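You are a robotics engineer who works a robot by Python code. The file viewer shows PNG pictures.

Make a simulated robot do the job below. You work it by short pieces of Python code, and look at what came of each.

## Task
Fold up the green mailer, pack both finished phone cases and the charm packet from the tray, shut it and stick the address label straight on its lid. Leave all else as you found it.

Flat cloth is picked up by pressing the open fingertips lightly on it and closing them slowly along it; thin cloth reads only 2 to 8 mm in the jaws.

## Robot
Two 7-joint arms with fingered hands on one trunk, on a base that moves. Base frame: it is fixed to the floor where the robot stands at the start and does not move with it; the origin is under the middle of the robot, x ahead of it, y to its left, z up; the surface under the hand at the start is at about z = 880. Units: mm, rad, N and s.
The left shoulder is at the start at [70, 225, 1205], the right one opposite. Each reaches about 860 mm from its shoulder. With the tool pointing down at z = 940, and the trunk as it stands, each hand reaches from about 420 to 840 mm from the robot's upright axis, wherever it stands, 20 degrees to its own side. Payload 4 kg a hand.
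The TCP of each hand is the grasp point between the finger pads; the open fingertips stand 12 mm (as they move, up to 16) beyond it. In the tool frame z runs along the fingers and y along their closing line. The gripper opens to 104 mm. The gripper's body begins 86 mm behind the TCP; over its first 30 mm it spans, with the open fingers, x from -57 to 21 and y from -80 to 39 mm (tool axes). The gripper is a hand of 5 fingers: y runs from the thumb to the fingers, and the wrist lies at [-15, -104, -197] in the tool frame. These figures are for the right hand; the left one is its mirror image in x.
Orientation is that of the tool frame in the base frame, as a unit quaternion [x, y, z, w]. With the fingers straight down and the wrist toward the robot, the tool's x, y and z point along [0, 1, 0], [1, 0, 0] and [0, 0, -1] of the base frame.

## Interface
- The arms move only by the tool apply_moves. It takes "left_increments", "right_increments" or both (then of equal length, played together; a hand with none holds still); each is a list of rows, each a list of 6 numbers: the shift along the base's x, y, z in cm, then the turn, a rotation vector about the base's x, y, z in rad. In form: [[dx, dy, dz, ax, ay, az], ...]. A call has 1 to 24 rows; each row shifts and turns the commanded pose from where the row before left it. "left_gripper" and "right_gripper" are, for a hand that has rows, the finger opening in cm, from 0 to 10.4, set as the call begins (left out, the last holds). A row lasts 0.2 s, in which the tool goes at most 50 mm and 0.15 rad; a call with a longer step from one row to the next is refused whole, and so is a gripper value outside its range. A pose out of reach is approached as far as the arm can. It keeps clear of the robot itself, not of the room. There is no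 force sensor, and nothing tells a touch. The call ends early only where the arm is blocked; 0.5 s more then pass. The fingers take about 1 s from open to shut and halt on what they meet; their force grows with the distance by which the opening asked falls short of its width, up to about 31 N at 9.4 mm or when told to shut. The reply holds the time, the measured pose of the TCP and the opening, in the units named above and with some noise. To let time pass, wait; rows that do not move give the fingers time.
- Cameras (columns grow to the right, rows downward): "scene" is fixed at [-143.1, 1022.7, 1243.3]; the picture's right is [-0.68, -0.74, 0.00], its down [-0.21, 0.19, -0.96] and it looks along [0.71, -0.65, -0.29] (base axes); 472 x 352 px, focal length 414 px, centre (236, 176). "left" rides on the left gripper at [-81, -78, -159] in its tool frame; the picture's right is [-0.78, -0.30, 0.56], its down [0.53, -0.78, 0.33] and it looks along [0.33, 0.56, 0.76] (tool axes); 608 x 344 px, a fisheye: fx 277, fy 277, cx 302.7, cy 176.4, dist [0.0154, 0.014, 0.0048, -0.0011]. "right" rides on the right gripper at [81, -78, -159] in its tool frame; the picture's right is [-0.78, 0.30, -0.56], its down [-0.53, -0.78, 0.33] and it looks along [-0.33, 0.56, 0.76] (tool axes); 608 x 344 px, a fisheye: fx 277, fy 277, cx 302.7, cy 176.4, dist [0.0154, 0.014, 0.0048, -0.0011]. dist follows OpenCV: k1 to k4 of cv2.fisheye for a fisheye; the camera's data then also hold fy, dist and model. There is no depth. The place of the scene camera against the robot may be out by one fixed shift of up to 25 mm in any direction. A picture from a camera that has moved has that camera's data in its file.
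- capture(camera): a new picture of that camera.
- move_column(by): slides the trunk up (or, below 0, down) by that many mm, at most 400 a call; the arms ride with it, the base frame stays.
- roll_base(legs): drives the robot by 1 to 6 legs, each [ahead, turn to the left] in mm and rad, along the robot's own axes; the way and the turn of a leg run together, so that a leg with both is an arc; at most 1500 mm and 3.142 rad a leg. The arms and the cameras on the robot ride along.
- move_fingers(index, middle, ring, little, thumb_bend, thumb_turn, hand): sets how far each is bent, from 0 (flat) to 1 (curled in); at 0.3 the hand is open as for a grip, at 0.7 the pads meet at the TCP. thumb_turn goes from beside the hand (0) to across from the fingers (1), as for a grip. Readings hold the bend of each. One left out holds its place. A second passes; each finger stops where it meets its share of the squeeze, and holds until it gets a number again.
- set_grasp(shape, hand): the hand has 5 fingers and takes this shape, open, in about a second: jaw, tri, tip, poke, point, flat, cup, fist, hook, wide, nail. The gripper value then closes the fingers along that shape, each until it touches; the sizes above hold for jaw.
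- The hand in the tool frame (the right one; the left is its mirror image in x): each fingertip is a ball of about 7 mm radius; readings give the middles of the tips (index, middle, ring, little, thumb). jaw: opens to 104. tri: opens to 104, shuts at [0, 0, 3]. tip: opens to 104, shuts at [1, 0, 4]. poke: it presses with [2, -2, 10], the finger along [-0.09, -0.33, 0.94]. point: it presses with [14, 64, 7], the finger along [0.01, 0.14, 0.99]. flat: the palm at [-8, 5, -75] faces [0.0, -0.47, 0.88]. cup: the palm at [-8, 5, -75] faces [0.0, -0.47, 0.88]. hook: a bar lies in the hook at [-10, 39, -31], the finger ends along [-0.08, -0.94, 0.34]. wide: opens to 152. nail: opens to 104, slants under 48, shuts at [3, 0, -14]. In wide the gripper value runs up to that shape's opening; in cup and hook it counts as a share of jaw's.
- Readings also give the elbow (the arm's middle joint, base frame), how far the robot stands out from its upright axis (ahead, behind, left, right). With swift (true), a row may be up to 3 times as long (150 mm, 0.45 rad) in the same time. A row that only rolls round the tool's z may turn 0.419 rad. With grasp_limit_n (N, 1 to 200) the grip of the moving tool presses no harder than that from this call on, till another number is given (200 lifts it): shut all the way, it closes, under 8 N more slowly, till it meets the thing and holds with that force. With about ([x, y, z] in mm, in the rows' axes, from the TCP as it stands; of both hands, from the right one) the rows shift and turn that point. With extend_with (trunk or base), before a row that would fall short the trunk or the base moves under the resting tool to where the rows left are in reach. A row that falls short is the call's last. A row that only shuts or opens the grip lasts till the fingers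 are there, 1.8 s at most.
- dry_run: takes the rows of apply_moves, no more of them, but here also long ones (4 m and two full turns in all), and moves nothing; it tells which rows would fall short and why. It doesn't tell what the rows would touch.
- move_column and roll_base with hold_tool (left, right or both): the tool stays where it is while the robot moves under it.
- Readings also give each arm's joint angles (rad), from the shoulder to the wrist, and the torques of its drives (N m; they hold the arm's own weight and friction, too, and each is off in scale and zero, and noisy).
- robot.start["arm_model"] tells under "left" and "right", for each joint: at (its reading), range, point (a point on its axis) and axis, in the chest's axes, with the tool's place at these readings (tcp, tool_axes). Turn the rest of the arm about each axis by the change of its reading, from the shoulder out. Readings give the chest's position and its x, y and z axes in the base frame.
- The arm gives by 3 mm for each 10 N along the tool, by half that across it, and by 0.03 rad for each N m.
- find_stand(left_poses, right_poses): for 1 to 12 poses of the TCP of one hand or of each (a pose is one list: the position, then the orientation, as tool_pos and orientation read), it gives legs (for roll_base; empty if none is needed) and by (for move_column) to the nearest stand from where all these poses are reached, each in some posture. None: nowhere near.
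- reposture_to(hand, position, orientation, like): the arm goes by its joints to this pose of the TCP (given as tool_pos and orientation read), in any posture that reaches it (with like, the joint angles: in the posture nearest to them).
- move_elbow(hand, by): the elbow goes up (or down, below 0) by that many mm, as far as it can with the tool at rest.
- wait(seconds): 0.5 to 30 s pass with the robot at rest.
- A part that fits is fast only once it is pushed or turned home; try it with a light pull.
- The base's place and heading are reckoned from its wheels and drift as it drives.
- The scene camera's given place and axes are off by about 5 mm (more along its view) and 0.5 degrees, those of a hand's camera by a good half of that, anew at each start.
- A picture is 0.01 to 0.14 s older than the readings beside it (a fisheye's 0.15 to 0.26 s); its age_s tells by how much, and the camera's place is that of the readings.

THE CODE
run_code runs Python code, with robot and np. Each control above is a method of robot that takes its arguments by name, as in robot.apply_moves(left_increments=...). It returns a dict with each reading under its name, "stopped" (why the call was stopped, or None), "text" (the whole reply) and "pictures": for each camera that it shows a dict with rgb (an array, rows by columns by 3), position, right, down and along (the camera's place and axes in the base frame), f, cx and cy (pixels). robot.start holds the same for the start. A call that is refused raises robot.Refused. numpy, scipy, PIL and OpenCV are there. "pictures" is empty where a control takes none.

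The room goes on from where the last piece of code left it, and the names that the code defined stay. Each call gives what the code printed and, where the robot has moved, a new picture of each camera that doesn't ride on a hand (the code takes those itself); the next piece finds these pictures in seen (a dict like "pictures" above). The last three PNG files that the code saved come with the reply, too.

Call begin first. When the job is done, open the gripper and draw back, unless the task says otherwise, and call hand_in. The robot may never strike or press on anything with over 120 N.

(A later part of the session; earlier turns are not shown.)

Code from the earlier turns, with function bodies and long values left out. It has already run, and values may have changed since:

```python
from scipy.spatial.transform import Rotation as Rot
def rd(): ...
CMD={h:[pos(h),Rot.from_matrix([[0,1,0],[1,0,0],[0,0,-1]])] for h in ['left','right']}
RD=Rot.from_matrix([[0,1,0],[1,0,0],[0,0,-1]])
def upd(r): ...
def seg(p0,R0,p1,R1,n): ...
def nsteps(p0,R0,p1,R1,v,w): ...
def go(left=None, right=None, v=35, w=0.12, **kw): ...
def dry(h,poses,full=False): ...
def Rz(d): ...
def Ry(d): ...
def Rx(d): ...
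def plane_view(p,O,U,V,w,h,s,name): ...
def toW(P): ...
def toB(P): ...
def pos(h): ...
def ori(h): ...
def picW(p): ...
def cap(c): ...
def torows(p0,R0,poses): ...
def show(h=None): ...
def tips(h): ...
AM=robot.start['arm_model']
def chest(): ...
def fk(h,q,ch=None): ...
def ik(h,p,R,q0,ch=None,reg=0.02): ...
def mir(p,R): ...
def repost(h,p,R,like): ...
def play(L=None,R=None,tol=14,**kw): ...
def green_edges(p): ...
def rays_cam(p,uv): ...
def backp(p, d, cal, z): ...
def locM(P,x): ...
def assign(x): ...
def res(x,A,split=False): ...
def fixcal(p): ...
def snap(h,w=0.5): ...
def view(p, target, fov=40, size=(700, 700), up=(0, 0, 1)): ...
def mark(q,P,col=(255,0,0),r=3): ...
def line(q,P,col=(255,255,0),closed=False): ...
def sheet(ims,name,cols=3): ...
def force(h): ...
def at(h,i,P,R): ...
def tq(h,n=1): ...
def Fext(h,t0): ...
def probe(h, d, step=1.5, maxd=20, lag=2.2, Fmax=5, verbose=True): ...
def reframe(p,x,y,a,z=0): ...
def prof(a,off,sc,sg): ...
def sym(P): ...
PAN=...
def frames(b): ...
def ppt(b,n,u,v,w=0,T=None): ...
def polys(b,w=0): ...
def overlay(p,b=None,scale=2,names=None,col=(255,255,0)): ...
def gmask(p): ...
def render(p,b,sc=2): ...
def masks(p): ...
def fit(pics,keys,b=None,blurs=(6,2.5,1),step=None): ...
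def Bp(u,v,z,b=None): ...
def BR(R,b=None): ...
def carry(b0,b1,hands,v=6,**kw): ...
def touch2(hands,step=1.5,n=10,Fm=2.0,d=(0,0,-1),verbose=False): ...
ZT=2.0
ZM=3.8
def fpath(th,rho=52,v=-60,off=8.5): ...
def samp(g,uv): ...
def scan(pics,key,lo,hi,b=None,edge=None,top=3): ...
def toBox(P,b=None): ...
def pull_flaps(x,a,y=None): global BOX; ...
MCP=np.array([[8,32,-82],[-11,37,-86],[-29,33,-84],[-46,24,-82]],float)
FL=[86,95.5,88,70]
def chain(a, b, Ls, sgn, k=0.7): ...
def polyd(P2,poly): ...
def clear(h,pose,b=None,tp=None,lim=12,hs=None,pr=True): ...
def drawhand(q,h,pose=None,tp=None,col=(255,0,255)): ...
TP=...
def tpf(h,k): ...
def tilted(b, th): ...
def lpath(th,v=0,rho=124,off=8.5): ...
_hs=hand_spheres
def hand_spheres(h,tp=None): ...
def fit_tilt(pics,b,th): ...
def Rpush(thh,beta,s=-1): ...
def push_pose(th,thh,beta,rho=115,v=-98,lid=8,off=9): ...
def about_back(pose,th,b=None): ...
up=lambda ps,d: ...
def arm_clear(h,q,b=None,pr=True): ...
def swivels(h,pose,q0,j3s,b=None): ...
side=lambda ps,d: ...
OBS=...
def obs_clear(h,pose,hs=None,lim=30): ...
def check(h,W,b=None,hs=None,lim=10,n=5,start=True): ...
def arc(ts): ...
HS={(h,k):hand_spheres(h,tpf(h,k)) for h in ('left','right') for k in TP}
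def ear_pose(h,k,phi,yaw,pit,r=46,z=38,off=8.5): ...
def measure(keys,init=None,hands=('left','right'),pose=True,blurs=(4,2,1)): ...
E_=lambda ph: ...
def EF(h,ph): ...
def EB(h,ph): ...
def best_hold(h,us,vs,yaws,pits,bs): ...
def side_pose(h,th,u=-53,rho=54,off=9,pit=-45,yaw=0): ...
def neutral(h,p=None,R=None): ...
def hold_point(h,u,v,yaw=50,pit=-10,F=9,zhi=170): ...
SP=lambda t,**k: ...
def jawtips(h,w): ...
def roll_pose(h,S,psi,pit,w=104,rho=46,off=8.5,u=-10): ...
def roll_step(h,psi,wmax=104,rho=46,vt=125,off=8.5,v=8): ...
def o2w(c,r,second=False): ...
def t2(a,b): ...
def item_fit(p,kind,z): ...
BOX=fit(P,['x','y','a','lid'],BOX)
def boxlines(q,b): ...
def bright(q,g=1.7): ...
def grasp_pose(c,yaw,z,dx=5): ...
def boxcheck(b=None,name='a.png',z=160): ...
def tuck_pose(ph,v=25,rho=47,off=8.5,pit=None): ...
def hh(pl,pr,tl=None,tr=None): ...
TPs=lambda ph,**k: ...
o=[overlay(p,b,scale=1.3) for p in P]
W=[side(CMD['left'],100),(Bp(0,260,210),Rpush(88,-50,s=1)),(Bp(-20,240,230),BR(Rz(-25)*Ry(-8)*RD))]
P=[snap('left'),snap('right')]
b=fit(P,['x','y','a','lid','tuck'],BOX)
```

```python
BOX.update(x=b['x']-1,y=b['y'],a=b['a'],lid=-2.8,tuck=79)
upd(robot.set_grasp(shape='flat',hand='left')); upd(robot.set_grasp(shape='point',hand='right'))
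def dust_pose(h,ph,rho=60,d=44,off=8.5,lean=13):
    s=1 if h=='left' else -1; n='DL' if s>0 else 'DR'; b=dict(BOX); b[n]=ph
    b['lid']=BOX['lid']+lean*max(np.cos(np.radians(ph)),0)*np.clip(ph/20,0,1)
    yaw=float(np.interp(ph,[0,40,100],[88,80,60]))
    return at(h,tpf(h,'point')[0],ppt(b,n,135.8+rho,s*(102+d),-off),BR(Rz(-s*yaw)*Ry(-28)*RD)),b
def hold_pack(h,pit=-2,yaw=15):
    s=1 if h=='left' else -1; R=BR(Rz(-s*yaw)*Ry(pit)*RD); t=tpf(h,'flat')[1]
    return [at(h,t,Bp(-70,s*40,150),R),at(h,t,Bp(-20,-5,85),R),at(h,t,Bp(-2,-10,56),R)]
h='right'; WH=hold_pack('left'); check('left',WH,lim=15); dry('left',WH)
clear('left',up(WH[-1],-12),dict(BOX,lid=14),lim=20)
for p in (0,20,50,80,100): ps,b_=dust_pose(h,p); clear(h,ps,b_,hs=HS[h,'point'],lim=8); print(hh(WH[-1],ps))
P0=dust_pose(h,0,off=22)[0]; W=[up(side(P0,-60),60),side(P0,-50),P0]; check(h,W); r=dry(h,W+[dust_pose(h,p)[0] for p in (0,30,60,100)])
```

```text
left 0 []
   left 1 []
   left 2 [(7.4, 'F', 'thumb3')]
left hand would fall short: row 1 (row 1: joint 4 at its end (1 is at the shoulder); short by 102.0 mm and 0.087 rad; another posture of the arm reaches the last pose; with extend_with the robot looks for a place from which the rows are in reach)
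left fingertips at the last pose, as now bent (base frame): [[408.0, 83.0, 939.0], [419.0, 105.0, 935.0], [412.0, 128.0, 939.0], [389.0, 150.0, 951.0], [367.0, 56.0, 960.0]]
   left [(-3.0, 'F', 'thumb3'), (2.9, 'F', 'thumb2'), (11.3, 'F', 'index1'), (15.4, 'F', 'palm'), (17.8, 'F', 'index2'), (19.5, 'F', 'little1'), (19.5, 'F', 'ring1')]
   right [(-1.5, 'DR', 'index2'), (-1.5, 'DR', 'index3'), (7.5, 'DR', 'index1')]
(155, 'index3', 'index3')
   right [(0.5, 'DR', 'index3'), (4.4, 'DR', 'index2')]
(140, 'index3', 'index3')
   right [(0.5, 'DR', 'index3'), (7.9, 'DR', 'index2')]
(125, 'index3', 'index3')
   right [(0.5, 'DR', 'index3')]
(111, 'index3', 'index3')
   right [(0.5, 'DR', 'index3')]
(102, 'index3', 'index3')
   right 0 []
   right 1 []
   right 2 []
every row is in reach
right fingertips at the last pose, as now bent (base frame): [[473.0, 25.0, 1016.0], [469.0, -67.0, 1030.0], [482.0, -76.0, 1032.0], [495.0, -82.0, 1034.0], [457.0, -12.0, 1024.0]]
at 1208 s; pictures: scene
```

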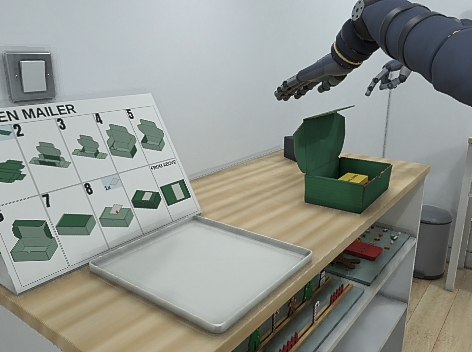

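```python
def hold_pack(h):
    s=1 if h=='left' else -1; t=tpf(h,'flat')[1]
    return [at(h,t,Bp(-5,s*150,170),BR(Rz(-s*30)*Ry(15)*RD)),at(h,t,Bp(-10,s*20,105),BR(Rz(-s*15)*Ry(10)*RD)),at(h,t,Bp(2,-10,56),BR(Rz(-s*5)*Ry(8)*RD))]
WH=hold_pack('left'); check('left',WH,lim=15); r=dry('left',WH); assert 'every row' in r['text']
clear('left',up(WH[-1],-12),dict(BOX,lid=14),lim=20)
go(left=WH[:2]); go(left=WH[2],v=12); touch2(('left',),step=2,Fm=7)
go(right=W[:2]); go(right=W[2],v=12)
go(right=[dust_pose(h,p)[0] for p in (0,10,20,30,40,50,60,70,80,90)],v=8)
P=[snap('left'),snap('right')]; b=fit(P[1:],['lid','DR'],dict(BOX,DR=88)); scan(P,'DR',60,110,b)
sheet([overlay(p,b,scale=1.3) for p in P],'a.png',2)
```

```text
left 0 []
   left 1 []
   left 2 []
every row is in reach
left fingertips at the last pose, as now bent (base frame): [[417.0, 82.0, 940.0], [423.0, 106.0, 935.0], [413.0, 127.0, 940.0], [389.0, 146.0, 956.0], [385.0, 50.0, 968.0]]
   left [(14.5, 'F', 'thumb3'), (14.9, 'F', 'thumb2')]
left contact: tips [52.1 46.9 51.5 67.  79.2] err [ 2.2 -1.   3.3] F [ 2.9 -1.7  8. ]
{'lid': 368.5, 'DR': 88.0} cost 1511.4
DR per view [(60.0, 0.0), (90.0, 0.69)] joint 90.0
at 1233 s; pictures: scene, a.png
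```

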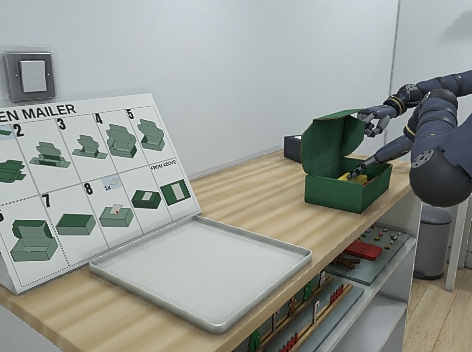

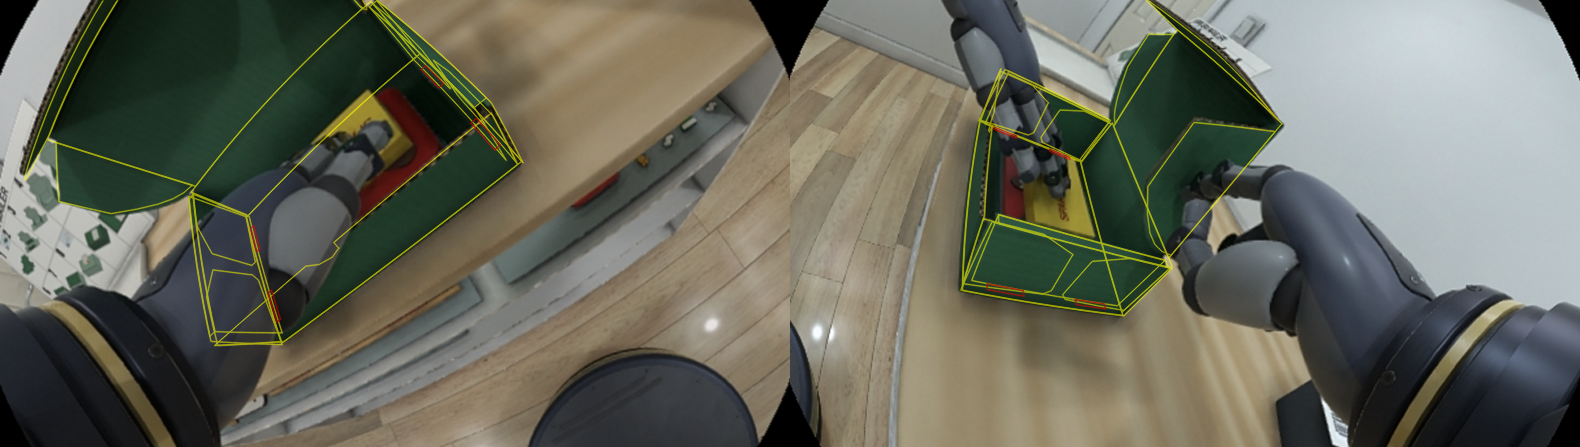

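```python
go(right=dust_pose(h,96)[0],v=5); P=[snap('right')]; b=fit(P,['lid','DR'],dict(BOX,DR=95,lid=8),blurs=(2,1)); scan(P,'DR',60,110,b)
go(right=side(CMD['right'],-50),v=8); go(right=[side(CMD['right'],-50),(Bp(-10,-230,200),BR(Rz(25)*Ry(-5)*RD))])
P=[snap('right')]; b=fit(P,['lid','DR'],dict(BOX,DR=66),blurs=(4,2,1)); scan(P,'DR',40,110,b)
sheet([boxlines(overlay(view(P[0],Bp(10,-50,110),70,(800,700)),b,scale=1,names=['lid','DL','DR','tuck']),b)],'a.png',1)
```

```text
{'lid': 7.1, 'DR': 95.0} cost 1579.9
DR per view [(99.5, 0.42)] joint 99.5
{'lid': 6.0, 'DR': 1528.7} cost 1962.0
DR per view [(67.0, 0.15)] joint 67.0
at 1240 s; pictures: scene, a.png
```

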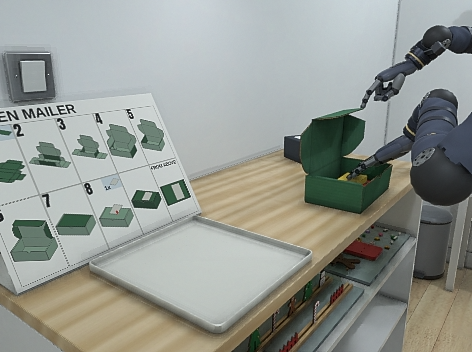

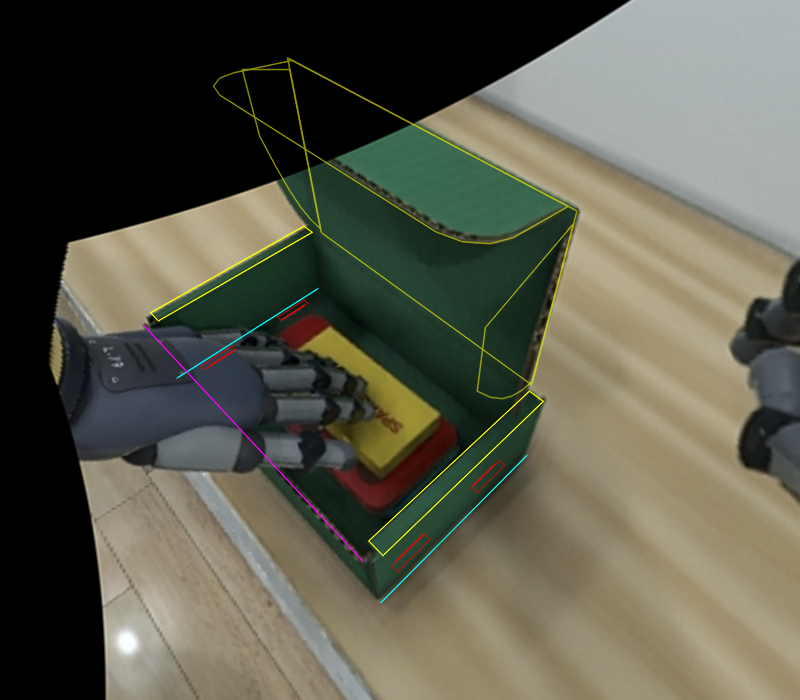

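```python
BOX.update(DR=67,lid=6)
go(left=up(CMD['left'],25),v=8); W=[WH[1],WH[0],(Bp(-20,240,200),BR(Rz(-25)*RD))]; check('left',W); go(left=W)
upd(robot.set_grasp(shape='point',hand='left')); 
go(right=(Bp(-70,-240,170),BR(Rz(25)*Ry(10)*RD))); upd(robot.set_grasp(shape='flat',hand='right'))
pl=snap('left'); b=fit([pl],['lid'],BOX); BOX['lid']=b['lid'] if abs(b['lid'])<15 else 6
WH=hold_pack('right'); WH[0]=at('right',tpf('right','flat')[1],Bp(-30,-150,150),BR(Rz(35)*Ry(15)*RD))
check('right',WH,lim=15); r=dry('right',WH); assert 'every row' in r['text']
go(right=WH[:2]); go(right=WH[2],v=12); touch2(('right',),step=2,Fm=7)
h='left'
DP=lambda p,**k:dust_pose(h,p,lean=6,**k)[0]
P0=DP(0,off=26); W=[up(side(P0,60),60),side(P0,50),P0]; check(h,W); r=dry(h,W+[DP(p) for p in (0,30,60,100)]); assert 'every row' in r['text']
go(left=W[:2]); go(left=W[2],v=12)
go(left=[DP(p) for p in (0,10,20,30,40,50,60,70,80,90)],v=8)
P=[snap('left'),snap('right')]; b=fit(P[:1],['lid'],dict(BOX,DL=88)); scan(P,'DL',60,110,b)
sheet([overlay(p,b,scale=1.3) for p in P],'a.png',2)
```

```text
left 0 []
   left 1 []
   left 2 []
{'lid': 5.7} cost 3196.2
   right 0 []
   right 1 []
   right 2 []
every row is in reach
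right fingertips at the last pose, as now bent (base frame): [[406.0, 125.0, 943.0], [422.0, 106.0, 938.0], [421.0, 84.0, 943.0], [408.0, 55.0, 958.0], [363.0, 141.0, 970.0]]
right contact: tips [51.2 46.3 51.2 66.1 77.2] err [1.5 2.4 5. ] F [ 1.9 -0.9  8. ]
   left 0 []
   left 1 []
   left 2 []
every row is in reach
left fingertips at the last pose, as now bent (base frame): [[420.0, 221.0, 1005.0], [378.0, 302.0, 1023.0], [385.0, 316.0, 1027.0], [393.0, 325.0, 1030.0], [390.0, 248.0, 1014.0]]
{'lid': 8.8} cost 2020.4
DL per view [(61.0, 0.0), (60.0, 0.0)] joint 61.0
at 1274 s; pictures: scene, a.png
```

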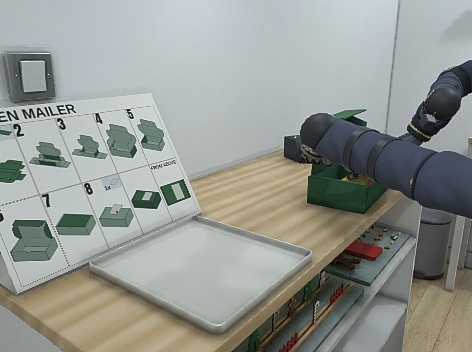

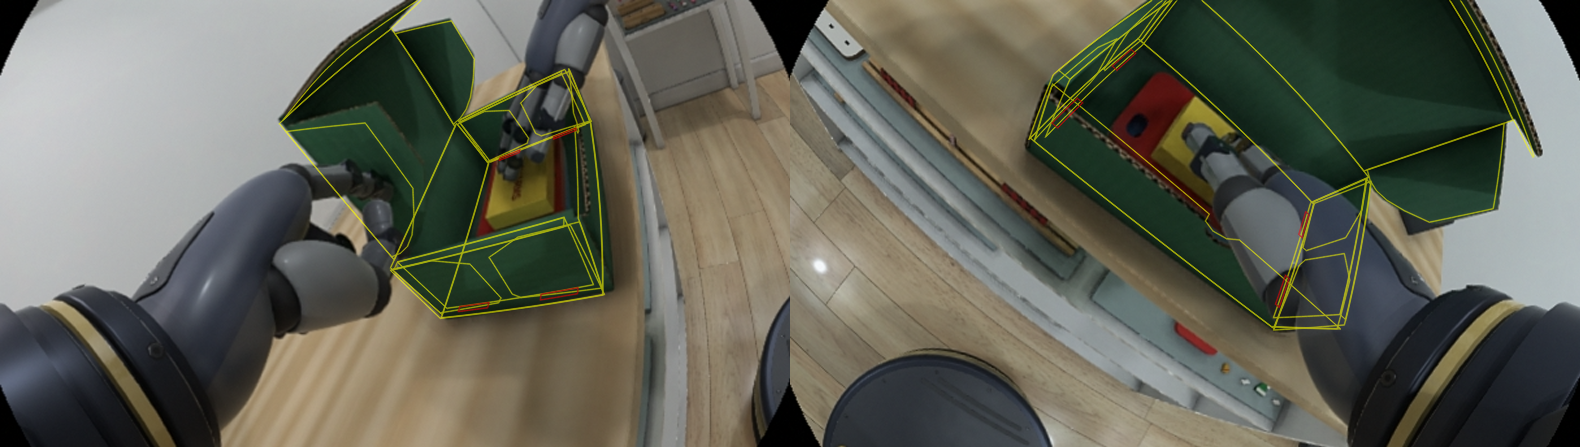

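```python
go(left=side(CMD['left'],50),v=8); go(left=[side(CMD['left'],50),(Bp(-30,200,190),BR(Rz(-25)*Ry(-5)*RD))])
BOX.update(DL=67)
go(right=up(CMD['right'],25),v=8); W=[WH[1],WH[0],(Bp(-80,-220,190),BR(Rz(25)*Ry(5)*RD))]; check('right',W); go(right=W)
for h in ('left','right'): upd(robot.set_grasp(shape='jaw',hand=h))
go(left=(Bp(-30,230,200),BR(Rz(-25)*Ry(-8)*RD)),right=(Bp(-30,-230,200),BR(Rz(25)*Ry(-8)*RD)))
P=[snap('left'),snap('right')]; b=fit(P,['x','y','a','lid'],dict(BOX,x=BOX['x']-4,a=BOX['a']+2))
for k in ('DL','DR'): b[k]=scan(P,k,45,95,b)
scan(P,'tuck',60,100,b); scan(P,'F',70,100,b)
sheet([boxlines(overlay(view(p,Bp(10,0,100),70,(800,800)),b,scale=1,names=['lid','DL','DR','tuck']),b) for p in P],'a.png',2)
```

```text
right 0 []
   right 1 []
   right 2 []
{'x': -71.5, 'y': -4.6, 'a': -1.2, 'lid': 7.7} cost 6438.6
DL per view [(67.5, 0.58), (84.0, 0.05)] joint 67.5
DR per view [(85.5, 0.08), (66.5, 0.2)] joint 66.5
tuck per view [(77.0, 0.42), (77.5, 0.46)] joint 77.5
F per view [(85.0, 0.75), (85.0, 0.83)] joint 85.0
at 1288 s; pictures: scene, a.png
```

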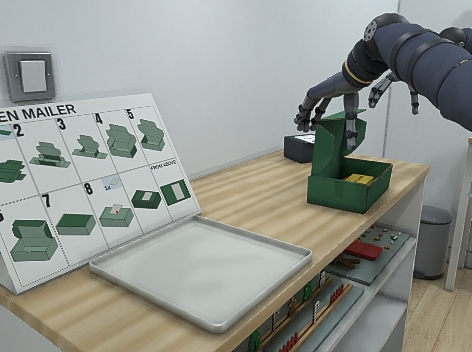

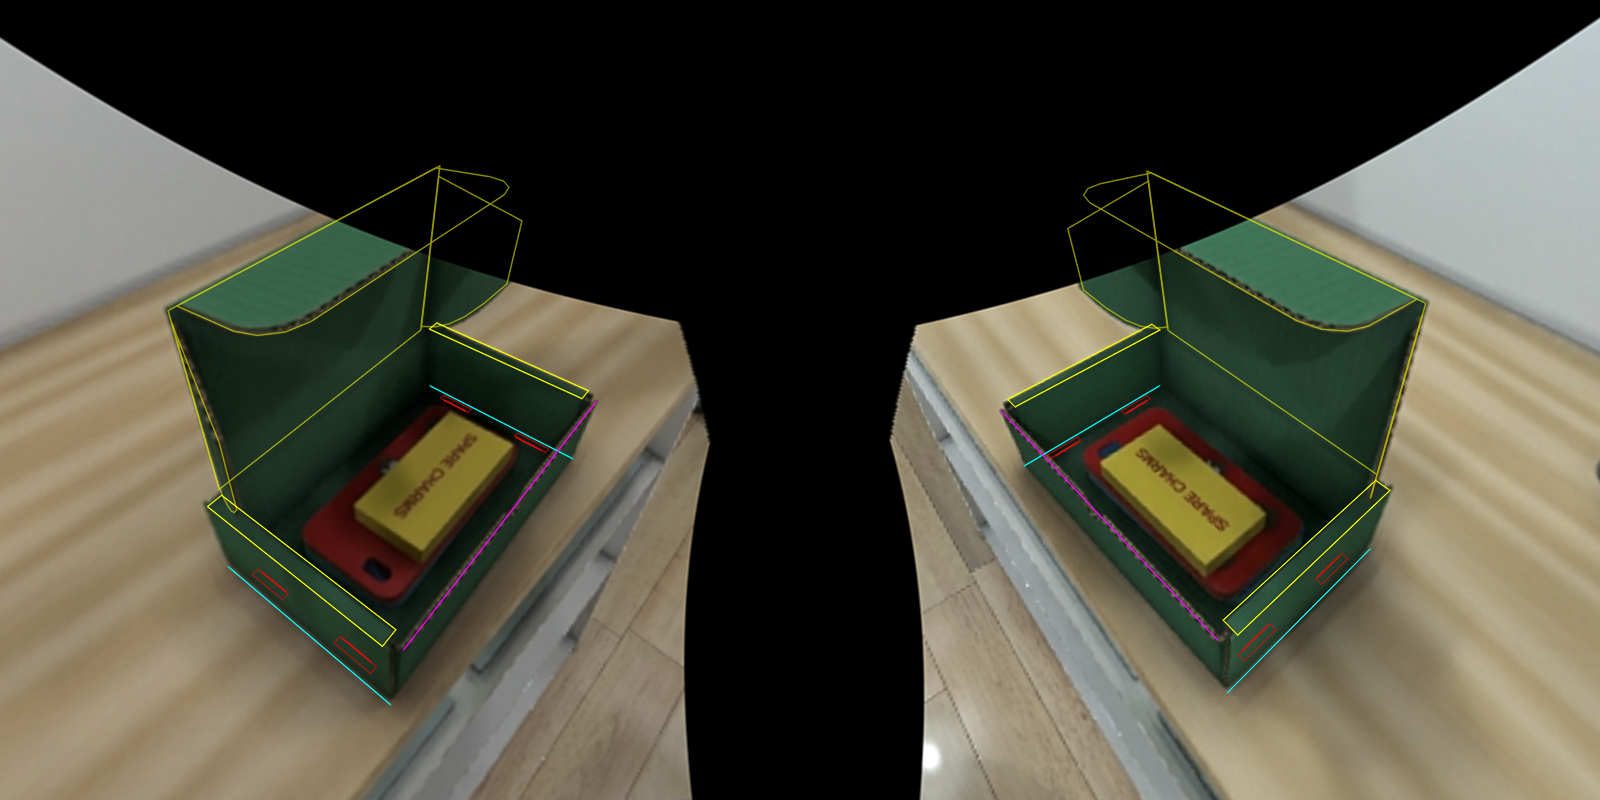

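```python
import inspect
BOX=dict(b,tuck=77.5)
P=boxcheck(BOX,'a.png')
sheet([bright(P[0]['rgb']) if False else P[0]['rgb'],P[1]['rgb']],'b.png',2)
for n,(par,hg,poly) in PAN.items(): print(n,par,hg,np.array(poly).tolist())
print(OBS); print(ZM,ZT)
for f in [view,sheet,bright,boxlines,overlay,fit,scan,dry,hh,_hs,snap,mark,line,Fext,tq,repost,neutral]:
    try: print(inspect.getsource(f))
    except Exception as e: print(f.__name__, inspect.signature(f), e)
```

```text
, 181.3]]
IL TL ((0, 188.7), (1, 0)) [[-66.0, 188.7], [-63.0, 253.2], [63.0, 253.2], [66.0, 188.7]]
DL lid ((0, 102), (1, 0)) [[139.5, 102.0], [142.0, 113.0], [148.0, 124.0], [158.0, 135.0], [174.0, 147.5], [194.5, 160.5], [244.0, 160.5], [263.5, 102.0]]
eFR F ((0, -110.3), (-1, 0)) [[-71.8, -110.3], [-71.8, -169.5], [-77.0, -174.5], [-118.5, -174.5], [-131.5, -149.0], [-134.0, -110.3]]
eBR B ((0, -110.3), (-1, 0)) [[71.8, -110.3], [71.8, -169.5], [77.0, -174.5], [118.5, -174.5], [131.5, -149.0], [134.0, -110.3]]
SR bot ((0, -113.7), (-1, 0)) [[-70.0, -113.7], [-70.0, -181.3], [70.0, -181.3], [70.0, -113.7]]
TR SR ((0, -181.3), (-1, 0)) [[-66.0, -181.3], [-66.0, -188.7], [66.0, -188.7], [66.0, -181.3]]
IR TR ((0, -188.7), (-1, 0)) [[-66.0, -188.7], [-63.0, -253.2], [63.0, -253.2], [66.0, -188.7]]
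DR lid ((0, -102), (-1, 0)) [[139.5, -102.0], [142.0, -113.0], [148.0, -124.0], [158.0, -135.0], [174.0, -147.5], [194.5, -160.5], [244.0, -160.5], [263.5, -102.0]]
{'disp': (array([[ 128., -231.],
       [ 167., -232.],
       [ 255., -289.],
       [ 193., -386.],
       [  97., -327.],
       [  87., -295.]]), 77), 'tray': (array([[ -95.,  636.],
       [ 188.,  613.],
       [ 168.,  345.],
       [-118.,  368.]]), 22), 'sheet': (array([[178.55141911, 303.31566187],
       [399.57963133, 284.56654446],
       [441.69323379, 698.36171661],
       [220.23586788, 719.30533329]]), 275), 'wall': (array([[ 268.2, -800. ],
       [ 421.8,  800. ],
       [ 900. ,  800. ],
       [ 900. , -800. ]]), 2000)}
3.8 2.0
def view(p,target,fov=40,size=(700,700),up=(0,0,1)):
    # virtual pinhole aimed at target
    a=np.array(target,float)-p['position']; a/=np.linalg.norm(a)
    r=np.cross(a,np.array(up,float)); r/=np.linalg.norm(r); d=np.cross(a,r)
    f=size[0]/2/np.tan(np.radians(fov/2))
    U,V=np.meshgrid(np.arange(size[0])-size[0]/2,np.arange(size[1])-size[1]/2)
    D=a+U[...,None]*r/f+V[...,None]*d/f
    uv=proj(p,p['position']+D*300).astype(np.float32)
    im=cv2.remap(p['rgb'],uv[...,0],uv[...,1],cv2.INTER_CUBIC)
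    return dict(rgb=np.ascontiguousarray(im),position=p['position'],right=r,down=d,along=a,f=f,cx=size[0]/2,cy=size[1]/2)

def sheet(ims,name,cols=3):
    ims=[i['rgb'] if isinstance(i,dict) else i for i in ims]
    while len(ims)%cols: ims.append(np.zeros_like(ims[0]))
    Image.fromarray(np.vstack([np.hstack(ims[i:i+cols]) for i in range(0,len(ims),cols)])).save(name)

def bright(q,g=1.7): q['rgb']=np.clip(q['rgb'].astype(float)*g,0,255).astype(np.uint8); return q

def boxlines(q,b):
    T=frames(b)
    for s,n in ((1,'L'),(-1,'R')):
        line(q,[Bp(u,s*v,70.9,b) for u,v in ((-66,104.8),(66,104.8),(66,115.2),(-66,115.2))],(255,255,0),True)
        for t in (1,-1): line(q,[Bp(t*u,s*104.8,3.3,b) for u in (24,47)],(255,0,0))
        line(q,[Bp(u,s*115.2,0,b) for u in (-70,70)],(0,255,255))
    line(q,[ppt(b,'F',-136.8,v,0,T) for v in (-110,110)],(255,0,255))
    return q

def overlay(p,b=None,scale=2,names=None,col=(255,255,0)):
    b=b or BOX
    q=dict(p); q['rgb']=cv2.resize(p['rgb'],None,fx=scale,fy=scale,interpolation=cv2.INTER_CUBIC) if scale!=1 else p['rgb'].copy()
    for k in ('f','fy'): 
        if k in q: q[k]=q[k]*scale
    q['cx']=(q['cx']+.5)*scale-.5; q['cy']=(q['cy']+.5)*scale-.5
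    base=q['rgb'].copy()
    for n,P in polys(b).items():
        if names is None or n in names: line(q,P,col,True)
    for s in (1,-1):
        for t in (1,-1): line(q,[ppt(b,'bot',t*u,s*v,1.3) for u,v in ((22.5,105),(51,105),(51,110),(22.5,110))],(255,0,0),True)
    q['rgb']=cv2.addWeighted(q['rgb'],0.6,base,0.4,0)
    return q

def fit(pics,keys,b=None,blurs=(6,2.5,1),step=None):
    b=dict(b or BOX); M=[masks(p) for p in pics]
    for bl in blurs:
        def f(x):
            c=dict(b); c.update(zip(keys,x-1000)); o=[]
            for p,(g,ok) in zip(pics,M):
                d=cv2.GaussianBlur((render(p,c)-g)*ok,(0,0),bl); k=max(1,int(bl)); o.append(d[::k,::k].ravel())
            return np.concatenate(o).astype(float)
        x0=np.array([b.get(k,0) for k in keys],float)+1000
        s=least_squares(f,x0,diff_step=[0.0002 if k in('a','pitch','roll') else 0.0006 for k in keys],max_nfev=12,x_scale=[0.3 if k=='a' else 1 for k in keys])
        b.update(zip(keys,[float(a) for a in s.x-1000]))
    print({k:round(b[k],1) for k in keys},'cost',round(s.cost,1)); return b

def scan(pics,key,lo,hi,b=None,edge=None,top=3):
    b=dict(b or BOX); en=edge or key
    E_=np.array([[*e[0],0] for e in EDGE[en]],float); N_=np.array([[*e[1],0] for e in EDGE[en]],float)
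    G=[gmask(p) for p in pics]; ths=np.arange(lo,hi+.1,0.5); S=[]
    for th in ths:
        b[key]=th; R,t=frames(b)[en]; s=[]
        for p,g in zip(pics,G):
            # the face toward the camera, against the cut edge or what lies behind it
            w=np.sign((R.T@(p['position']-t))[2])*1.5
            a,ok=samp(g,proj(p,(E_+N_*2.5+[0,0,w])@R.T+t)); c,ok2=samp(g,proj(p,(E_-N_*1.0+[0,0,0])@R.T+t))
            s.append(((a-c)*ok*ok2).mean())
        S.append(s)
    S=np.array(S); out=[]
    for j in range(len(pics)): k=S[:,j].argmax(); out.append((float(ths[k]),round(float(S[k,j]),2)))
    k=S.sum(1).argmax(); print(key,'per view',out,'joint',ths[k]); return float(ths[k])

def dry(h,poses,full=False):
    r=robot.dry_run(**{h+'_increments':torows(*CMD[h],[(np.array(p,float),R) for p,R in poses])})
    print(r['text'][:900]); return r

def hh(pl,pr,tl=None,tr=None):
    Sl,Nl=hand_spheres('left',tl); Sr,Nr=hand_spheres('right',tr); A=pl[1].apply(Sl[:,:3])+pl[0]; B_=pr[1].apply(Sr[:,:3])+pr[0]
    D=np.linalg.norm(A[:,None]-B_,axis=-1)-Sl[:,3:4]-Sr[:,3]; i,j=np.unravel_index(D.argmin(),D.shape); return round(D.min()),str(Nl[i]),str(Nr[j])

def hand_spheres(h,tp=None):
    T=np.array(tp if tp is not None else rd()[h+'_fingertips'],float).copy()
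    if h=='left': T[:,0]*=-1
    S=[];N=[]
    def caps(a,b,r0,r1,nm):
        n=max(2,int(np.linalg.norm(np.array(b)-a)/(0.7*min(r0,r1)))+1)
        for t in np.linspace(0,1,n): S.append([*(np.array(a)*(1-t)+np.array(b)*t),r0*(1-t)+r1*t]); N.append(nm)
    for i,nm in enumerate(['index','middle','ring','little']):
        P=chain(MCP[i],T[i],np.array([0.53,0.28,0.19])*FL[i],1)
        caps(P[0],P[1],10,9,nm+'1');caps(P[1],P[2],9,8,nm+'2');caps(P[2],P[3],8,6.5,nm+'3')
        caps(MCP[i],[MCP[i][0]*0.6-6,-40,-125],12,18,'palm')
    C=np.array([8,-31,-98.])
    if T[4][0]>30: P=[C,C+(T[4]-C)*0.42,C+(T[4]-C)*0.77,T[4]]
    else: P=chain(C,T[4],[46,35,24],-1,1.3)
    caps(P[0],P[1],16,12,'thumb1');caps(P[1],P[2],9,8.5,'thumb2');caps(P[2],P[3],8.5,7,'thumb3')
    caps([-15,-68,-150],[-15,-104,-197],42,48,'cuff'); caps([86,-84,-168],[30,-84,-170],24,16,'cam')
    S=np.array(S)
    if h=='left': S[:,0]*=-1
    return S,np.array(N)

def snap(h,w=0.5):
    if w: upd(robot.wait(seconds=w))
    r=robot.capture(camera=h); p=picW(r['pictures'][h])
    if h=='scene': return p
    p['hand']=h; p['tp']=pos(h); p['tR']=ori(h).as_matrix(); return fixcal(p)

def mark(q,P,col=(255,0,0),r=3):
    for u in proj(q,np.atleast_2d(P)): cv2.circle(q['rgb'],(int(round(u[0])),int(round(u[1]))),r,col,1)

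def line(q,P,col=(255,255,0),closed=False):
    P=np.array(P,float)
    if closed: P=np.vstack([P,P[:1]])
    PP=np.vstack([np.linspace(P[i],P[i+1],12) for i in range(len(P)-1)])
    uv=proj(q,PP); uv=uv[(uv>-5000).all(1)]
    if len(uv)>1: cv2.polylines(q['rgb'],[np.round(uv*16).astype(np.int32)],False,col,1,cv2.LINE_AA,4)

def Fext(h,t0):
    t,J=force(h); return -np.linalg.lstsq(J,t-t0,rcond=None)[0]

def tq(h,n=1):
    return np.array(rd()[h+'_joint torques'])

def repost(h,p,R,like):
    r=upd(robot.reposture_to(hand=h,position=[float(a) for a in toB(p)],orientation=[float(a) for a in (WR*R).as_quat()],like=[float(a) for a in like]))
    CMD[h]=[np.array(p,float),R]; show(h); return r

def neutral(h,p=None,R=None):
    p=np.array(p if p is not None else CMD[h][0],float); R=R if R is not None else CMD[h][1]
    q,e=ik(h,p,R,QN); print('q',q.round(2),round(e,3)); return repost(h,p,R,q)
at 1294 s; pictures: scene, a.png, b.png
```

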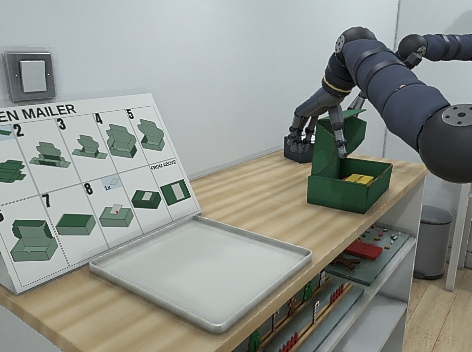

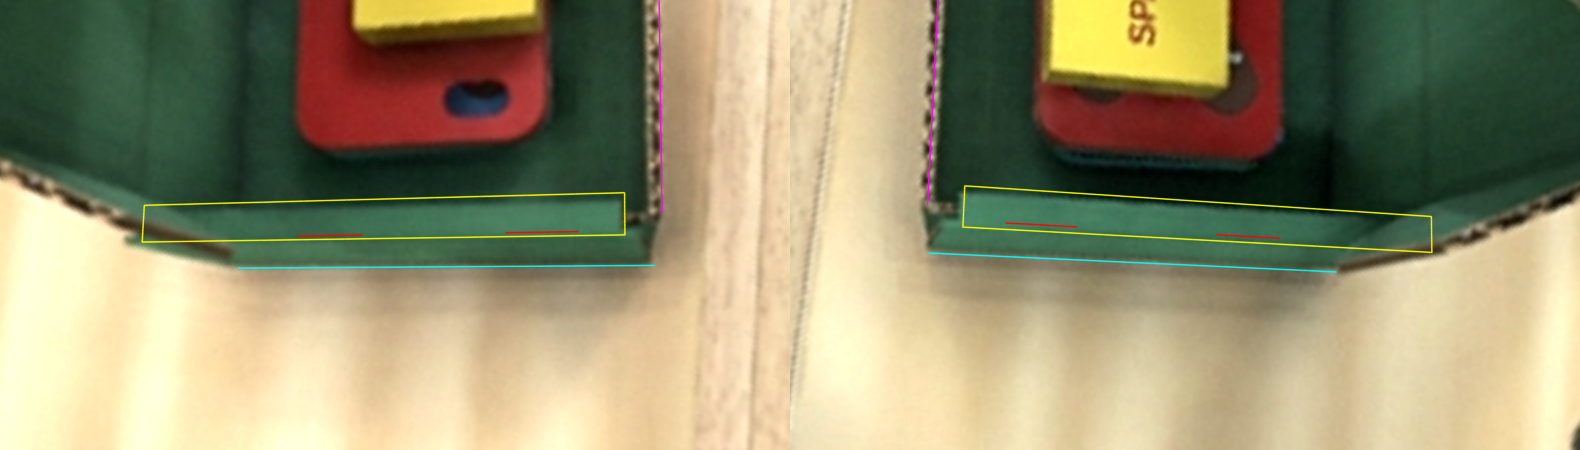

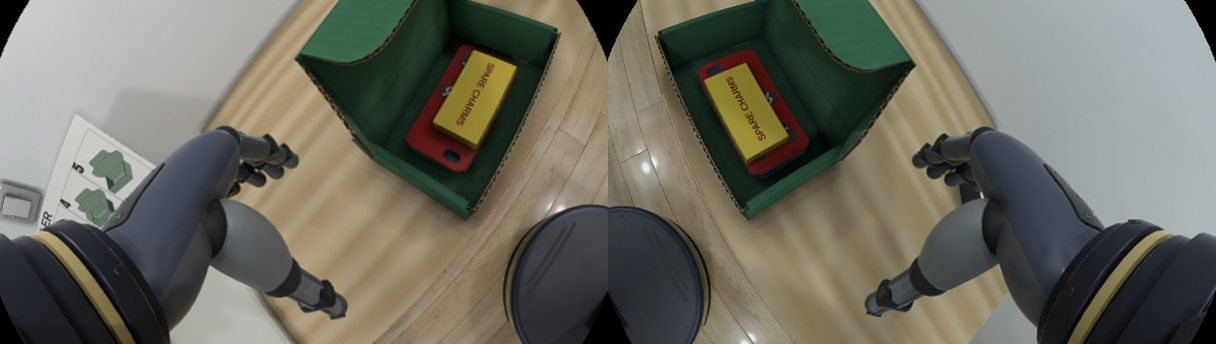

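```python
for n in ['bot','F','B','lid','tuck','DL','SL','TL','IL','eFL']:
    print(n,PAN[n][0],PAN[n][1],np.array(PAN[n][2]).tolist())
print(TP); print(MCP,FL)
show()
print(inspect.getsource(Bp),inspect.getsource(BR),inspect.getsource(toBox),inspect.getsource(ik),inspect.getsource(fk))
r=rd(); print([k for k in r.keys()])
```

```text
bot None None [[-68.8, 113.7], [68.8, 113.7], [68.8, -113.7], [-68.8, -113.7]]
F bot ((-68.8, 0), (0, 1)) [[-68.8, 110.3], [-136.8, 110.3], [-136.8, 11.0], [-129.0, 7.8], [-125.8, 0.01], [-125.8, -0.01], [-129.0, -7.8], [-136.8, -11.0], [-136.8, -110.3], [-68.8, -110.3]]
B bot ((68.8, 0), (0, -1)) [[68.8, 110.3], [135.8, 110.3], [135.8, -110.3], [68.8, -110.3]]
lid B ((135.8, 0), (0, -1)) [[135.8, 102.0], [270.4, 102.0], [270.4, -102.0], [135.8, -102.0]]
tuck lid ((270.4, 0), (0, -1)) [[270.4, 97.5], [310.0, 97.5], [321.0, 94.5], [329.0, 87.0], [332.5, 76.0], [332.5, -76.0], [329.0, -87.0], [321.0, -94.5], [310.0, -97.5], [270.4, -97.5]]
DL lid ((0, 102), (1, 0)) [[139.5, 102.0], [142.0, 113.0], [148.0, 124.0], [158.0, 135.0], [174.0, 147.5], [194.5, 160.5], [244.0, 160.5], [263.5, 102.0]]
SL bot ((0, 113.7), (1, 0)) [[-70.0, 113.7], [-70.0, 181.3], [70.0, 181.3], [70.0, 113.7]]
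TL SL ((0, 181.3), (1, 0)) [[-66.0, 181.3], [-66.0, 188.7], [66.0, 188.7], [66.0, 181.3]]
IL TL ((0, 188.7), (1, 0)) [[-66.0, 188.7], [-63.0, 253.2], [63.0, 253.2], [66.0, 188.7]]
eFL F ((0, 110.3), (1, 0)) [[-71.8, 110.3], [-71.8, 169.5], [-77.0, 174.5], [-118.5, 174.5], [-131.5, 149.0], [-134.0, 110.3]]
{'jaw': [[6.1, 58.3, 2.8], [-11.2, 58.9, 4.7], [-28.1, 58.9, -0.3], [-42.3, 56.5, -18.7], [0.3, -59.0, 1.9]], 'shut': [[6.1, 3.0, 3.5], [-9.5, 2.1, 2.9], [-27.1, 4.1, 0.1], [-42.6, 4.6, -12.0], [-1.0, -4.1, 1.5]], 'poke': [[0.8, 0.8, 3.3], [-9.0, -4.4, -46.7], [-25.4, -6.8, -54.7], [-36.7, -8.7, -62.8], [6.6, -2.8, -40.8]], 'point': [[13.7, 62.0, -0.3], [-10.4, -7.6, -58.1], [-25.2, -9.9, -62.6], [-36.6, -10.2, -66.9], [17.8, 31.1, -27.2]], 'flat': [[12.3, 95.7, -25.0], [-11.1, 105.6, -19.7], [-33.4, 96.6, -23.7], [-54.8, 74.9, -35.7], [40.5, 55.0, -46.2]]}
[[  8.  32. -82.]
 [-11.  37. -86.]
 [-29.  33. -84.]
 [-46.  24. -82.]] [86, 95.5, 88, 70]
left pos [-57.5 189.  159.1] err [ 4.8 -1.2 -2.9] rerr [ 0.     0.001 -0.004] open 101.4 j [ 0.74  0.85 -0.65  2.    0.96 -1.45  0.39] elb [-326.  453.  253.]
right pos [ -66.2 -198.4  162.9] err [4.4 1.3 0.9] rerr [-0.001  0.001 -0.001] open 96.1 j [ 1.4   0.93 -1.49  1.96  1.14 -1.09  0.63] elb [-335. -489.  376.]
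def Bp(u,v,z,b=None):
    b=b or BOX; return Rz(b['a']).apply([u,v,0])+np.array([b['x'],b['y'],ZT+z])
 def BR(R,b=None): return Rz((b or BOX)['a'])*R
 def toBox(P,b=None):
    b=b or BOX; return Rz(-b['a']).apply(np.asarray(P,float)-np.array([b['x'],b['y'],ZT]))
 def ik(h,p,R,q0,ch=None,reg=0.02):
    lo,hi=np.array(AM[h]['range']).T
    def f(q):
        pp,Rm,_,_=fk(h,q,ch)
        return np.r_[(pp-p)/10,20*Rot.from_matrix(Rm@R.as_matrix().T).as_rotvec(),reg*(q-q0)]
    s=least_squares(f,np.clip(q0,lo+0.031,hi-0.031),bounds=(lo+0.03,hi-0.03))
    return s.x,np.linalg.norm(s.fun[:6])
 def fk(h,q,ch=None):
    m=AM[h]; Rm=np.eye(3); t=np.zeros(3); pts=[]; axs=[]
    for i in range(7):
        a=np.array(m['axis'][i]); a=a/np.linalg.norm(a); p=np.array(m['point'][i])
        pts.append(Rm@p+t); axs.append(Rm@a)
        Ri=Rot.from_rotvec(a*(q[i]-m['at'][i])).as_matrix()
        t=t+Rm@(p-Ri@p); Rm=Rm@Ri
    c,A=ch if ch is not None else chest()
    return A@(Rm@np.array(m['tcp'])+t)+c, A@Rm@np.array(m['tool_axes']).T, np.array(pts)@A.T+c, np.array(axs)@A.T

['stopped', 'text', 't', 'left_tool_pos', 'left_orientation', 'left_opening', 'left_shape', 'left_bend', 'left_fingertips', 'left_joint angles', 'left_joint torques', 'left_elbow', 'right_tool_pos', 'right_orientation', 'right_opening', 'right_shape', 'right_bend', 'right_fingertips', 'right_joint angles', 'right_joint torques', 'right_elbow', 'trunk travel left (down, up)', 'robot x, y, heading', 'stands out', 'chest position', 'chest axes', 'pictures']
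at 1294 s; pictures: none, as the robot has not moved
```

```python
def lidb(lam,**kw): return dict(BOX,lid=180-BOX['B']-lam,**kw)
def two_tip(ta,tb,A,B_,zdes):
    # tool points ta,tb go to A (exact) and toward B_; tool z as near zdes as possible
    e=(tb-ta)/np.linalg.norm(tb-ta); E=(B_-A)/np.linalg.norm(B_-A)
    z=np.array([0,0,1.]); z=z-e*(z@e); z/=np.linalg.norm(z); Z=zdes-E*(zdes@E); Z/=np.linalg.norm(Z)
    R=Rot.from_matrix(np.stack([E,Z,np.cross(E,Z)],1)@np.stack([e,z,np.cross(e,z)],1).T)
    return (A-R.apply(ta),R)
def corner(h,lam,tp,out=0,back=0,upz=0,rt=97,ri=104,d=42,tilt=0,x=2.5):
    s=1 if h=='left' else -1; b=lidb(lam); Rl,_=frames(b)['lid']
    L=np.linalg.norm(tp[0]-tp[4]); dv=np.sqrt(L**2-(d+8.5)**2-(ri-rt)**2)
    vt=102+8.5-x
    A=ppt(b,'lid',135.8+rt+upz,s*(vt+out),d-back); B_=ppt(b,'lid',135.8+ri+upz,s*(vt-dv+out),-8.5-back)
    z=Rl@(Ry(tilt).apply([-1,0,0.]))
    return two_tip(tp[4],tp[0],A,B_,z)
print({h:np.array(AM[h]['range']).round(2).tolist() for h in ['left']})
for tilt in (-15,0,15):
  print('tilt',tilt)
  for h in ('left','right'):
    tp=jawtips(h,60); q=np.array(rd()[h+'_joint angles'])
    for lam,kw in ((85,dict(out=24,back=8,upz=50)),(85,dict(out=24,back=8)),(85,{}),(60,{}),(35,{})):
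        ps=corner(h,lam,tp,tilt=tilt,**kw); b_=lidb(lam,**({} if kw else dict(DL=93,DR=93)))
        q,e=ik(h,ps[0],ps[1],q)
        print(h,lam,toBox(ps[0]).round(),ps[1].apply([0,0,1]).round(2),q.round(2),round(e,2),clear(h,ps,b_,tp,lim=9,pr=False)[:5])
  print(hh(corner('left',60,jawtips('left',60),tilt=tilt),corner('right',60,jawtips('right',60),tilt=tilt),jawtips('left',60),jawtips('right',60)))
```

```text
{'left': [[-1.15, 2.97], [-0.4, 2.57], [-2.57, 2.57], [0.03, 2.51], [-2.86, 2.86], [-2.01, 2.01], [-3.0, 3.0]]}
tilt -15
left 85 [ 52. 107. 221.] [ 0.3   0.04 -0.95] [ 0.87  0.7  -0.74  2.05  0.77 -1.32  0.21] 0.0 []
left 85 [ 56. 107. 171.] [ 0.3   0.04 -0.95] [ 0.78  0.7  -0.78  2.01  0.69 -1.2   0.19] 0.0 [(1.2, 'lid', 'index2'), (1.2, 'tuck', 'index2'), (2.7, 'lid', 'index1'), (2.7, 'tuck', 'index1'), (4.3, 'DL', 'thumb3')]
left 85 [ 48.  83. 170.] [ 0.3   0.04 -0.95] [ 0.78  0.65 -0.81  2.03  0.63 -1.25  0.24] 0.0 [(-6.0, 'lid', 'index2'), (-6.0, 'tuck', 'index2'), (-2.7, 'lid', 'index3'), (-1.4, 'lid', 'index1'), (-1.4, 'tuck', 'index1')]
left 60 [  7.  83. 151.] [ 0.67  0.03 -0.74] [ 0.37  0.7  -0.8   2.27 -0.09 -0.95  0.35] 0.0 [(-6.0, 'lid', 'index2'), (-6.0, 'tuck', 'index2'), (-2.7, 'lid', 'index3'), (-1.4, 'lid', 'index1'), (-1.4, 'tuck', 'index1')]
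left 35 [-21.  83. 116.] [ 0.92  0.03 -0.38] [ 0.14  0.74 -0.98  2.11 -1.23 -0.73  1.03] 0.0 [(-6.0, 'lid', 'index2'), (-6.0, 'tuck', 'index2'), (-2.7, 'lid', 'index3'), (-1.4, 'lid', 'index1'), (-1.4, 'tuck', 'index1')]
right 85 [  52. -107.  221.] [ 0.3  -0.06 -0.95] [ 1.45  0.76 -1.47  1.98  0.88 -0.98  0.55] 0.0 []
right 85 [  56. -107.  171.] [ 0.3  -0.06 -0.95] [ 1.35  0.75 -1.51  1.94  0.76 -0.9   0.58] 0.0 [(1.2, 'lid', 'index2'), (1.2, 'tuck', 'index2'), (2.7, 'lid', 'index1'), (2.7, 'tuck', 'index1'), (3.4, 'DR', 'thumb3')]
right 85 [ 48. -83. 170.] [ 0.3  -0.06 -0.95] [ 1.35  0.7  -1.5   1.96  0.71 -0.96  0.64] 0.0 [(-6.0, 'lid', 'index2'), (-6.0, 'tuck', 'index2'), (-2.7, 'lid', 'index3'), (-1.4, 'lid', 'index1'), (-1.4, 'tuck', 'index1')]
right 60 [  7. -83. 151.] [ 0.67 -0.06 -0.74] [ 1.    0.77 -1.51  2.2  -0.18 -1.02  0.89] 0.0 [(-6.0, 'lid', 'index2'), (-6.0, 'tuck', 'index2'), (-2.7, 'lid', 'index3'), (-1.4, 'lid', 'index1'), (-1.4, 'tuck', 'index1')]
right 35 [-21. -83. 116.] [ 0.92 -0.07 -0.38] [ 0.79  0.74 -1.71  2.07 -1.09 -1.13  1.22] 0.0 [(-6.0, 'lid', 'index2'), (-6.0, 'tuck', 'index2'), (-2.7, 'lid', 'index3'), (-1.4, 'lid', 'index1'), (-1.4, 'tuck', 'index1')]
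(76, 'palm', 'palm')
tilt 0
left 85 [ 52. 107. 220.] [ 0.16 -0.09 -0.98] [ 0.86  0.7  -0.66  1.95  0.98 -1.29  0.15] 0.0 []
left 85 [ 57. 107. 171.] [ 0.16 -0.09 -0.98] [ 0.77  0.7  -0.69  1.91  0.92 -1.18  0.12] 0.0 [(5.9, 'lid', 'index2'), (5.9, 'tuck', 'index2'), (6.2, 'DL', 'thumb3'), (7.5, 'lid', 'index3'), (7.6, 'lid', 'index1')]
left 85 [ 49.  83. 170.] [ 0.16 -0.09 -0.98] [ 0.77  0.65 -0.72  1.94  0.86 -1.21  0.18] 0.0 [(-1.9, 'lid', 'index2'), (-1.7, 'tuck', 'index2'), (-0.5, 'lid', 'index3'), (-0.3, 'DL', 'thumb3'), (1.6, 'lid', 'index1')]
left 60 [  8.  83. 150.] [ 0.56 -0.09 -0.82] [ 0.35  0.7  -0.65  2.23  0.27 -0.89  0.21] 0.0 [(-1.9, 'lid', 'index2'), (-1.7, 'tuck', 'index2'), (-0.5, 'lid', 'index3'), (-0.3, 'DL', 'thumb3'), (1.6, 'lid', 'index1')]
left 35 [-20.  83. 116.] [ 0.86 -0.1  -0.51] [-0.19  0.44 -0.41  2.16 -0.24 -0.25 -0.02] 0.0 [(-1.9, 'lid', 'index2'), (-1.7, 'tuck', 'index2'), (-0.5, 'lid', 'index3'), (-0.3, 'DL', 'thumb3'), (1.6, 'lid', 'index1')]
right 85 [  52. -107.  220.] [ 0.17  0.08 -0.98] [ 1.44  0.79 -1.43  1.88  1.15 -0.88  0.41] 0.0 []
right 85 [  57. -107.  171.] [ 0.17  0.08 -0.98] [ 1.35  0.78 -1.47  1.85  1.05 -0.8   0.42] 0.0 [(5.5, 'DR', 'thumb3'), (5.9, 'lid', 'index2'), (5.9, 'tuck', 'index2'), (7.5, 'lid', 'index3'), (7.6, 'lid', 'index1')]
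right 85 [ 49. -83. 170.] [ 0.17  0.08 -0.98] [ 1.34  0.73 -1.46  1.87  0.99 -0.84  0.5 ] 0.0 [(-1.9, 'lid', 'index2'), (-1.7, 'tuck', 'index2'), (-0.5, 'lid', 'index3'), (-0.3, 'DR', 'thumb3'), (1.6, 'lid', 'index1')]
right 60 [  8. -83. 150.] [ 0.57  0.07 -0.82] [ 0.92  0.82 -1.32  2.18  0.09 -0.83  0.76] 0.0 [(-1.9, 'lid', 'index2'), (-1.7, 'tuck', 'index2'), (-0.5, 'lid', 'index3'), (-0.3, 'DR', 'thumb3'), (1.6, 'lid', 'index1')]
right 35 [-20. -83. 116.] [ 0.86  0.06 -0.51] [ 0.58  0.82 -1.38  2.12 -0.98 -0.77  1.18] 0.0 [(-1.9, 'lid', 'index2'), (-1.7, 'tuck', 'index2'), (-0.5, 'lid', 'index3'), (-0.3, 'DR', 'thumb3'), (1.6, 'lid', 'index1')]
(91, 'index2', 'index2')
tilt 15
left 85 [ 53. 107. 220.] [ 0.01 -0.22 -0.98] [ 0.84  0.67 -0.58  1.83  1.18 -1.3   0.09] 0.0 []
left 85 [ 57. 107. 170.] [ 0.01 -0.22 -0.98] [ 0.75  0.67 -0.61  1.8   1.14 -1.2   0.03] 0.0 [(6.2, 'DL', 'thumb3'), (8.5, 'lid', 'index3')]
left 85 [ 49.  83. 169.] [ 0.01 -0.22 -0.98] [ 0.75  0.63 -0.63  1.83  1.08 -1.21  0.09] 0.0 [(-0.3, 'DL', 'thumb3'), (0.5, 'lid', 'index3'), (1.8, 'lid', 'index2'), (2.5, 'tuck', 'index2'), (5.4, 'lid', 'index1')]
left 60 [  9.  83. 150.] [ 0.42 -0.22 -0.88] [ 0.36  0.71 -0.54  2.16  0.63 -0.86  0.06] 0.0 [(-0.3, 'DL', 'thumb3'), (0.5, 'lid', 'index3'), (1.8, 'lid', 'index2'), (2.5, 'tuck', 'index2'), (5.4, 'lid', 'index1')]
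left 35 [-20.  83. 116.] [ 0.75 -0.23 -0.61] [-0.09  0.59 -0.43  2.17  0.23 -0.31 -0.18] 0.0 [(-0.3, 'DL', 'thumb3'), (0.5, 'lid', 'index3'), (1.8, 'lid', 'index2'), (2.5, 'tuck', 'index2'), (5.4, 'lid', 'index1')]
right 85 [  53. -107.  220.] [ 0.02  0.21 -0.98] [ 1.37  0.79 -1.34  1.77  1.43 -0.87  0.22] 0.0 []
right 85 [  57. -107.  170.] [ 0.02  0.21 -0.98] [ 1.29  0.78 -1.38  1.73  1.38 -0.78  0.19] 0.0 [(5.5, 'DR', 'thumb3'), (8.5, 'lid', 'index3')]
right 85 [ 49. -83. 169.] [ 0.02  0.21 -0.98] [ 1.29  0.74 -1.39  1.76  1.3  -0.79  0.29] 0.0 [(-0.3, 'DR', 'thumb3'), (0.5, 'lid', 'index3'), (1.8, 'lid', 'index2'), (2.5, 'tuck', 'index2'), (5.4, 'lid', 'index1')]
right 60 [  9. -83. 150.] [ 0.43  0.21 -0.88] [ 0.84  0.85 -1.15  2.11  0.46 -0.67  0.53] 0.0 [(-0.3, 'DR', 'thumb3'), (0.5, 'lid', 'index3'), (1.8, 'lid', 'index2'), (2.5, 'tuck', 'index2'), (5.4, 'lid', 'index1')]
right 35 [-20. -83. 116.] [ 0.76  0.2  -0.61] [ 0.15  0.69 -0.74  2.12 -0.25 -0.34  0.41] 0.0 [(-0.3, 'DR', 'thumb3'), (0.5, 'lid', 'index3'), (1.8, 'lid', 'index2'), (2.5, 'tuck', 'index2'), (5.4, 'lid', 'index1')]
(95, 'index2', 'index2')
at 1294 s; pictures: none, as the robot has not moved
```

```python
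W={}
for h in ('left','right'):
    s=1 if h=='left' else -1; tp=jawtips(h,60)
    p1=corner(h,85,tp,tilt=15,out=27,back=8,upz=55)
    W[h]=[(Bp(15,s*190,230),p1[1]),p1]
    check(h,W[h],lim=12); dry(h,W[h]+[corner(h,85,tp,tilt=15,out=27,back=8)]+[corner(h,l,tp,tilt=15+(85-l)*0.2) for l in (85,70,55,45,35)])
go(left=W['left'],right=W['right'],left_gripper=6.0,right_gripper=6.0); upd(robot.wait(seconds=0.5)); show()
TPS={h:np.array(rd()[h+'_fingertips']) for h in W}; print(TPS, jawtips('right',60))
P=[snap('left'),snap('right')]
sheet([overlay(bright(view(p,ppt(BOX,'lid',135.8+90,s*90,25),60,(790,600))),BOX,1) for p,s in ((P[0],1),(P[1],-1))],'a.png',2)
```

```text
left 0 []
   left 1 []
every row is in reach
left fingertips at the last pose, as now bent (base frame): [[404.0, 153.0, 1028.0], [413.0, 166.0, 1034.0], [418.0, 179.0, 1042.0], [410.0, 197.0, 1055.0], [345.0, 223.0, 953.0]]
   right 0 []
   right 1 []
every row is in reach
right fingertips at the last pose, as now bent (base frame): [[422.0, 76.0, 1032.0], [437.0, 69.0, 1037.0], [448.0, 60.0, 1045.0], [449.0, 42.0, 1062.0], [406.0, -13.0, 956.0]]
left pos [-14.9 103.4 223.4] err [ 2.  -1.3 -3.4] rerr [-0.003 -0.002 -0.001] open 59.4 j [ 0.86  0.69 -0.61  1.83  1.19 -1.28  0.09] elb [-286.  412.  249.]
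right pos [ -21.4 -115.9  229.7] err [0.3 0.3 2.9] rerr [-0.004 -0.     0.   ] open 58.7 j [ 1.42  0.8  -1.38  1.77  1.47 -0.85  0.22] elb [-301. -463.  376.]
{'left': array([[ -6.5,  36.9,   3.7],
       [ 11.8,  36.9,   3.8],
       [ 27.1,  37.2,  -0.3],
       [ 42.8,  40.9, -12.1],
       [ -0.1, -38.6,   3.3]]), 'right': array([[  5.9,  37.2,   4.3],
       [-11.5,  37.8,   3.9],
       [-27.2,  38.5,   0.4],
       [-43.2,  38.3, -12.1],
       [  0.6, -38.4,   3. ]])} [[  6.1         36.59615385   3.09615385]
 [-10.48076923  36.56153846   3.93846154]
 [-27.67692308  37.40769231  -0.13076923]
 [-42.42692308  36.23461538 -15.86538462]
 [ -0.25       -37.25384615   1.73076923]]
at 1300 s; pictures: scene, a.png
```

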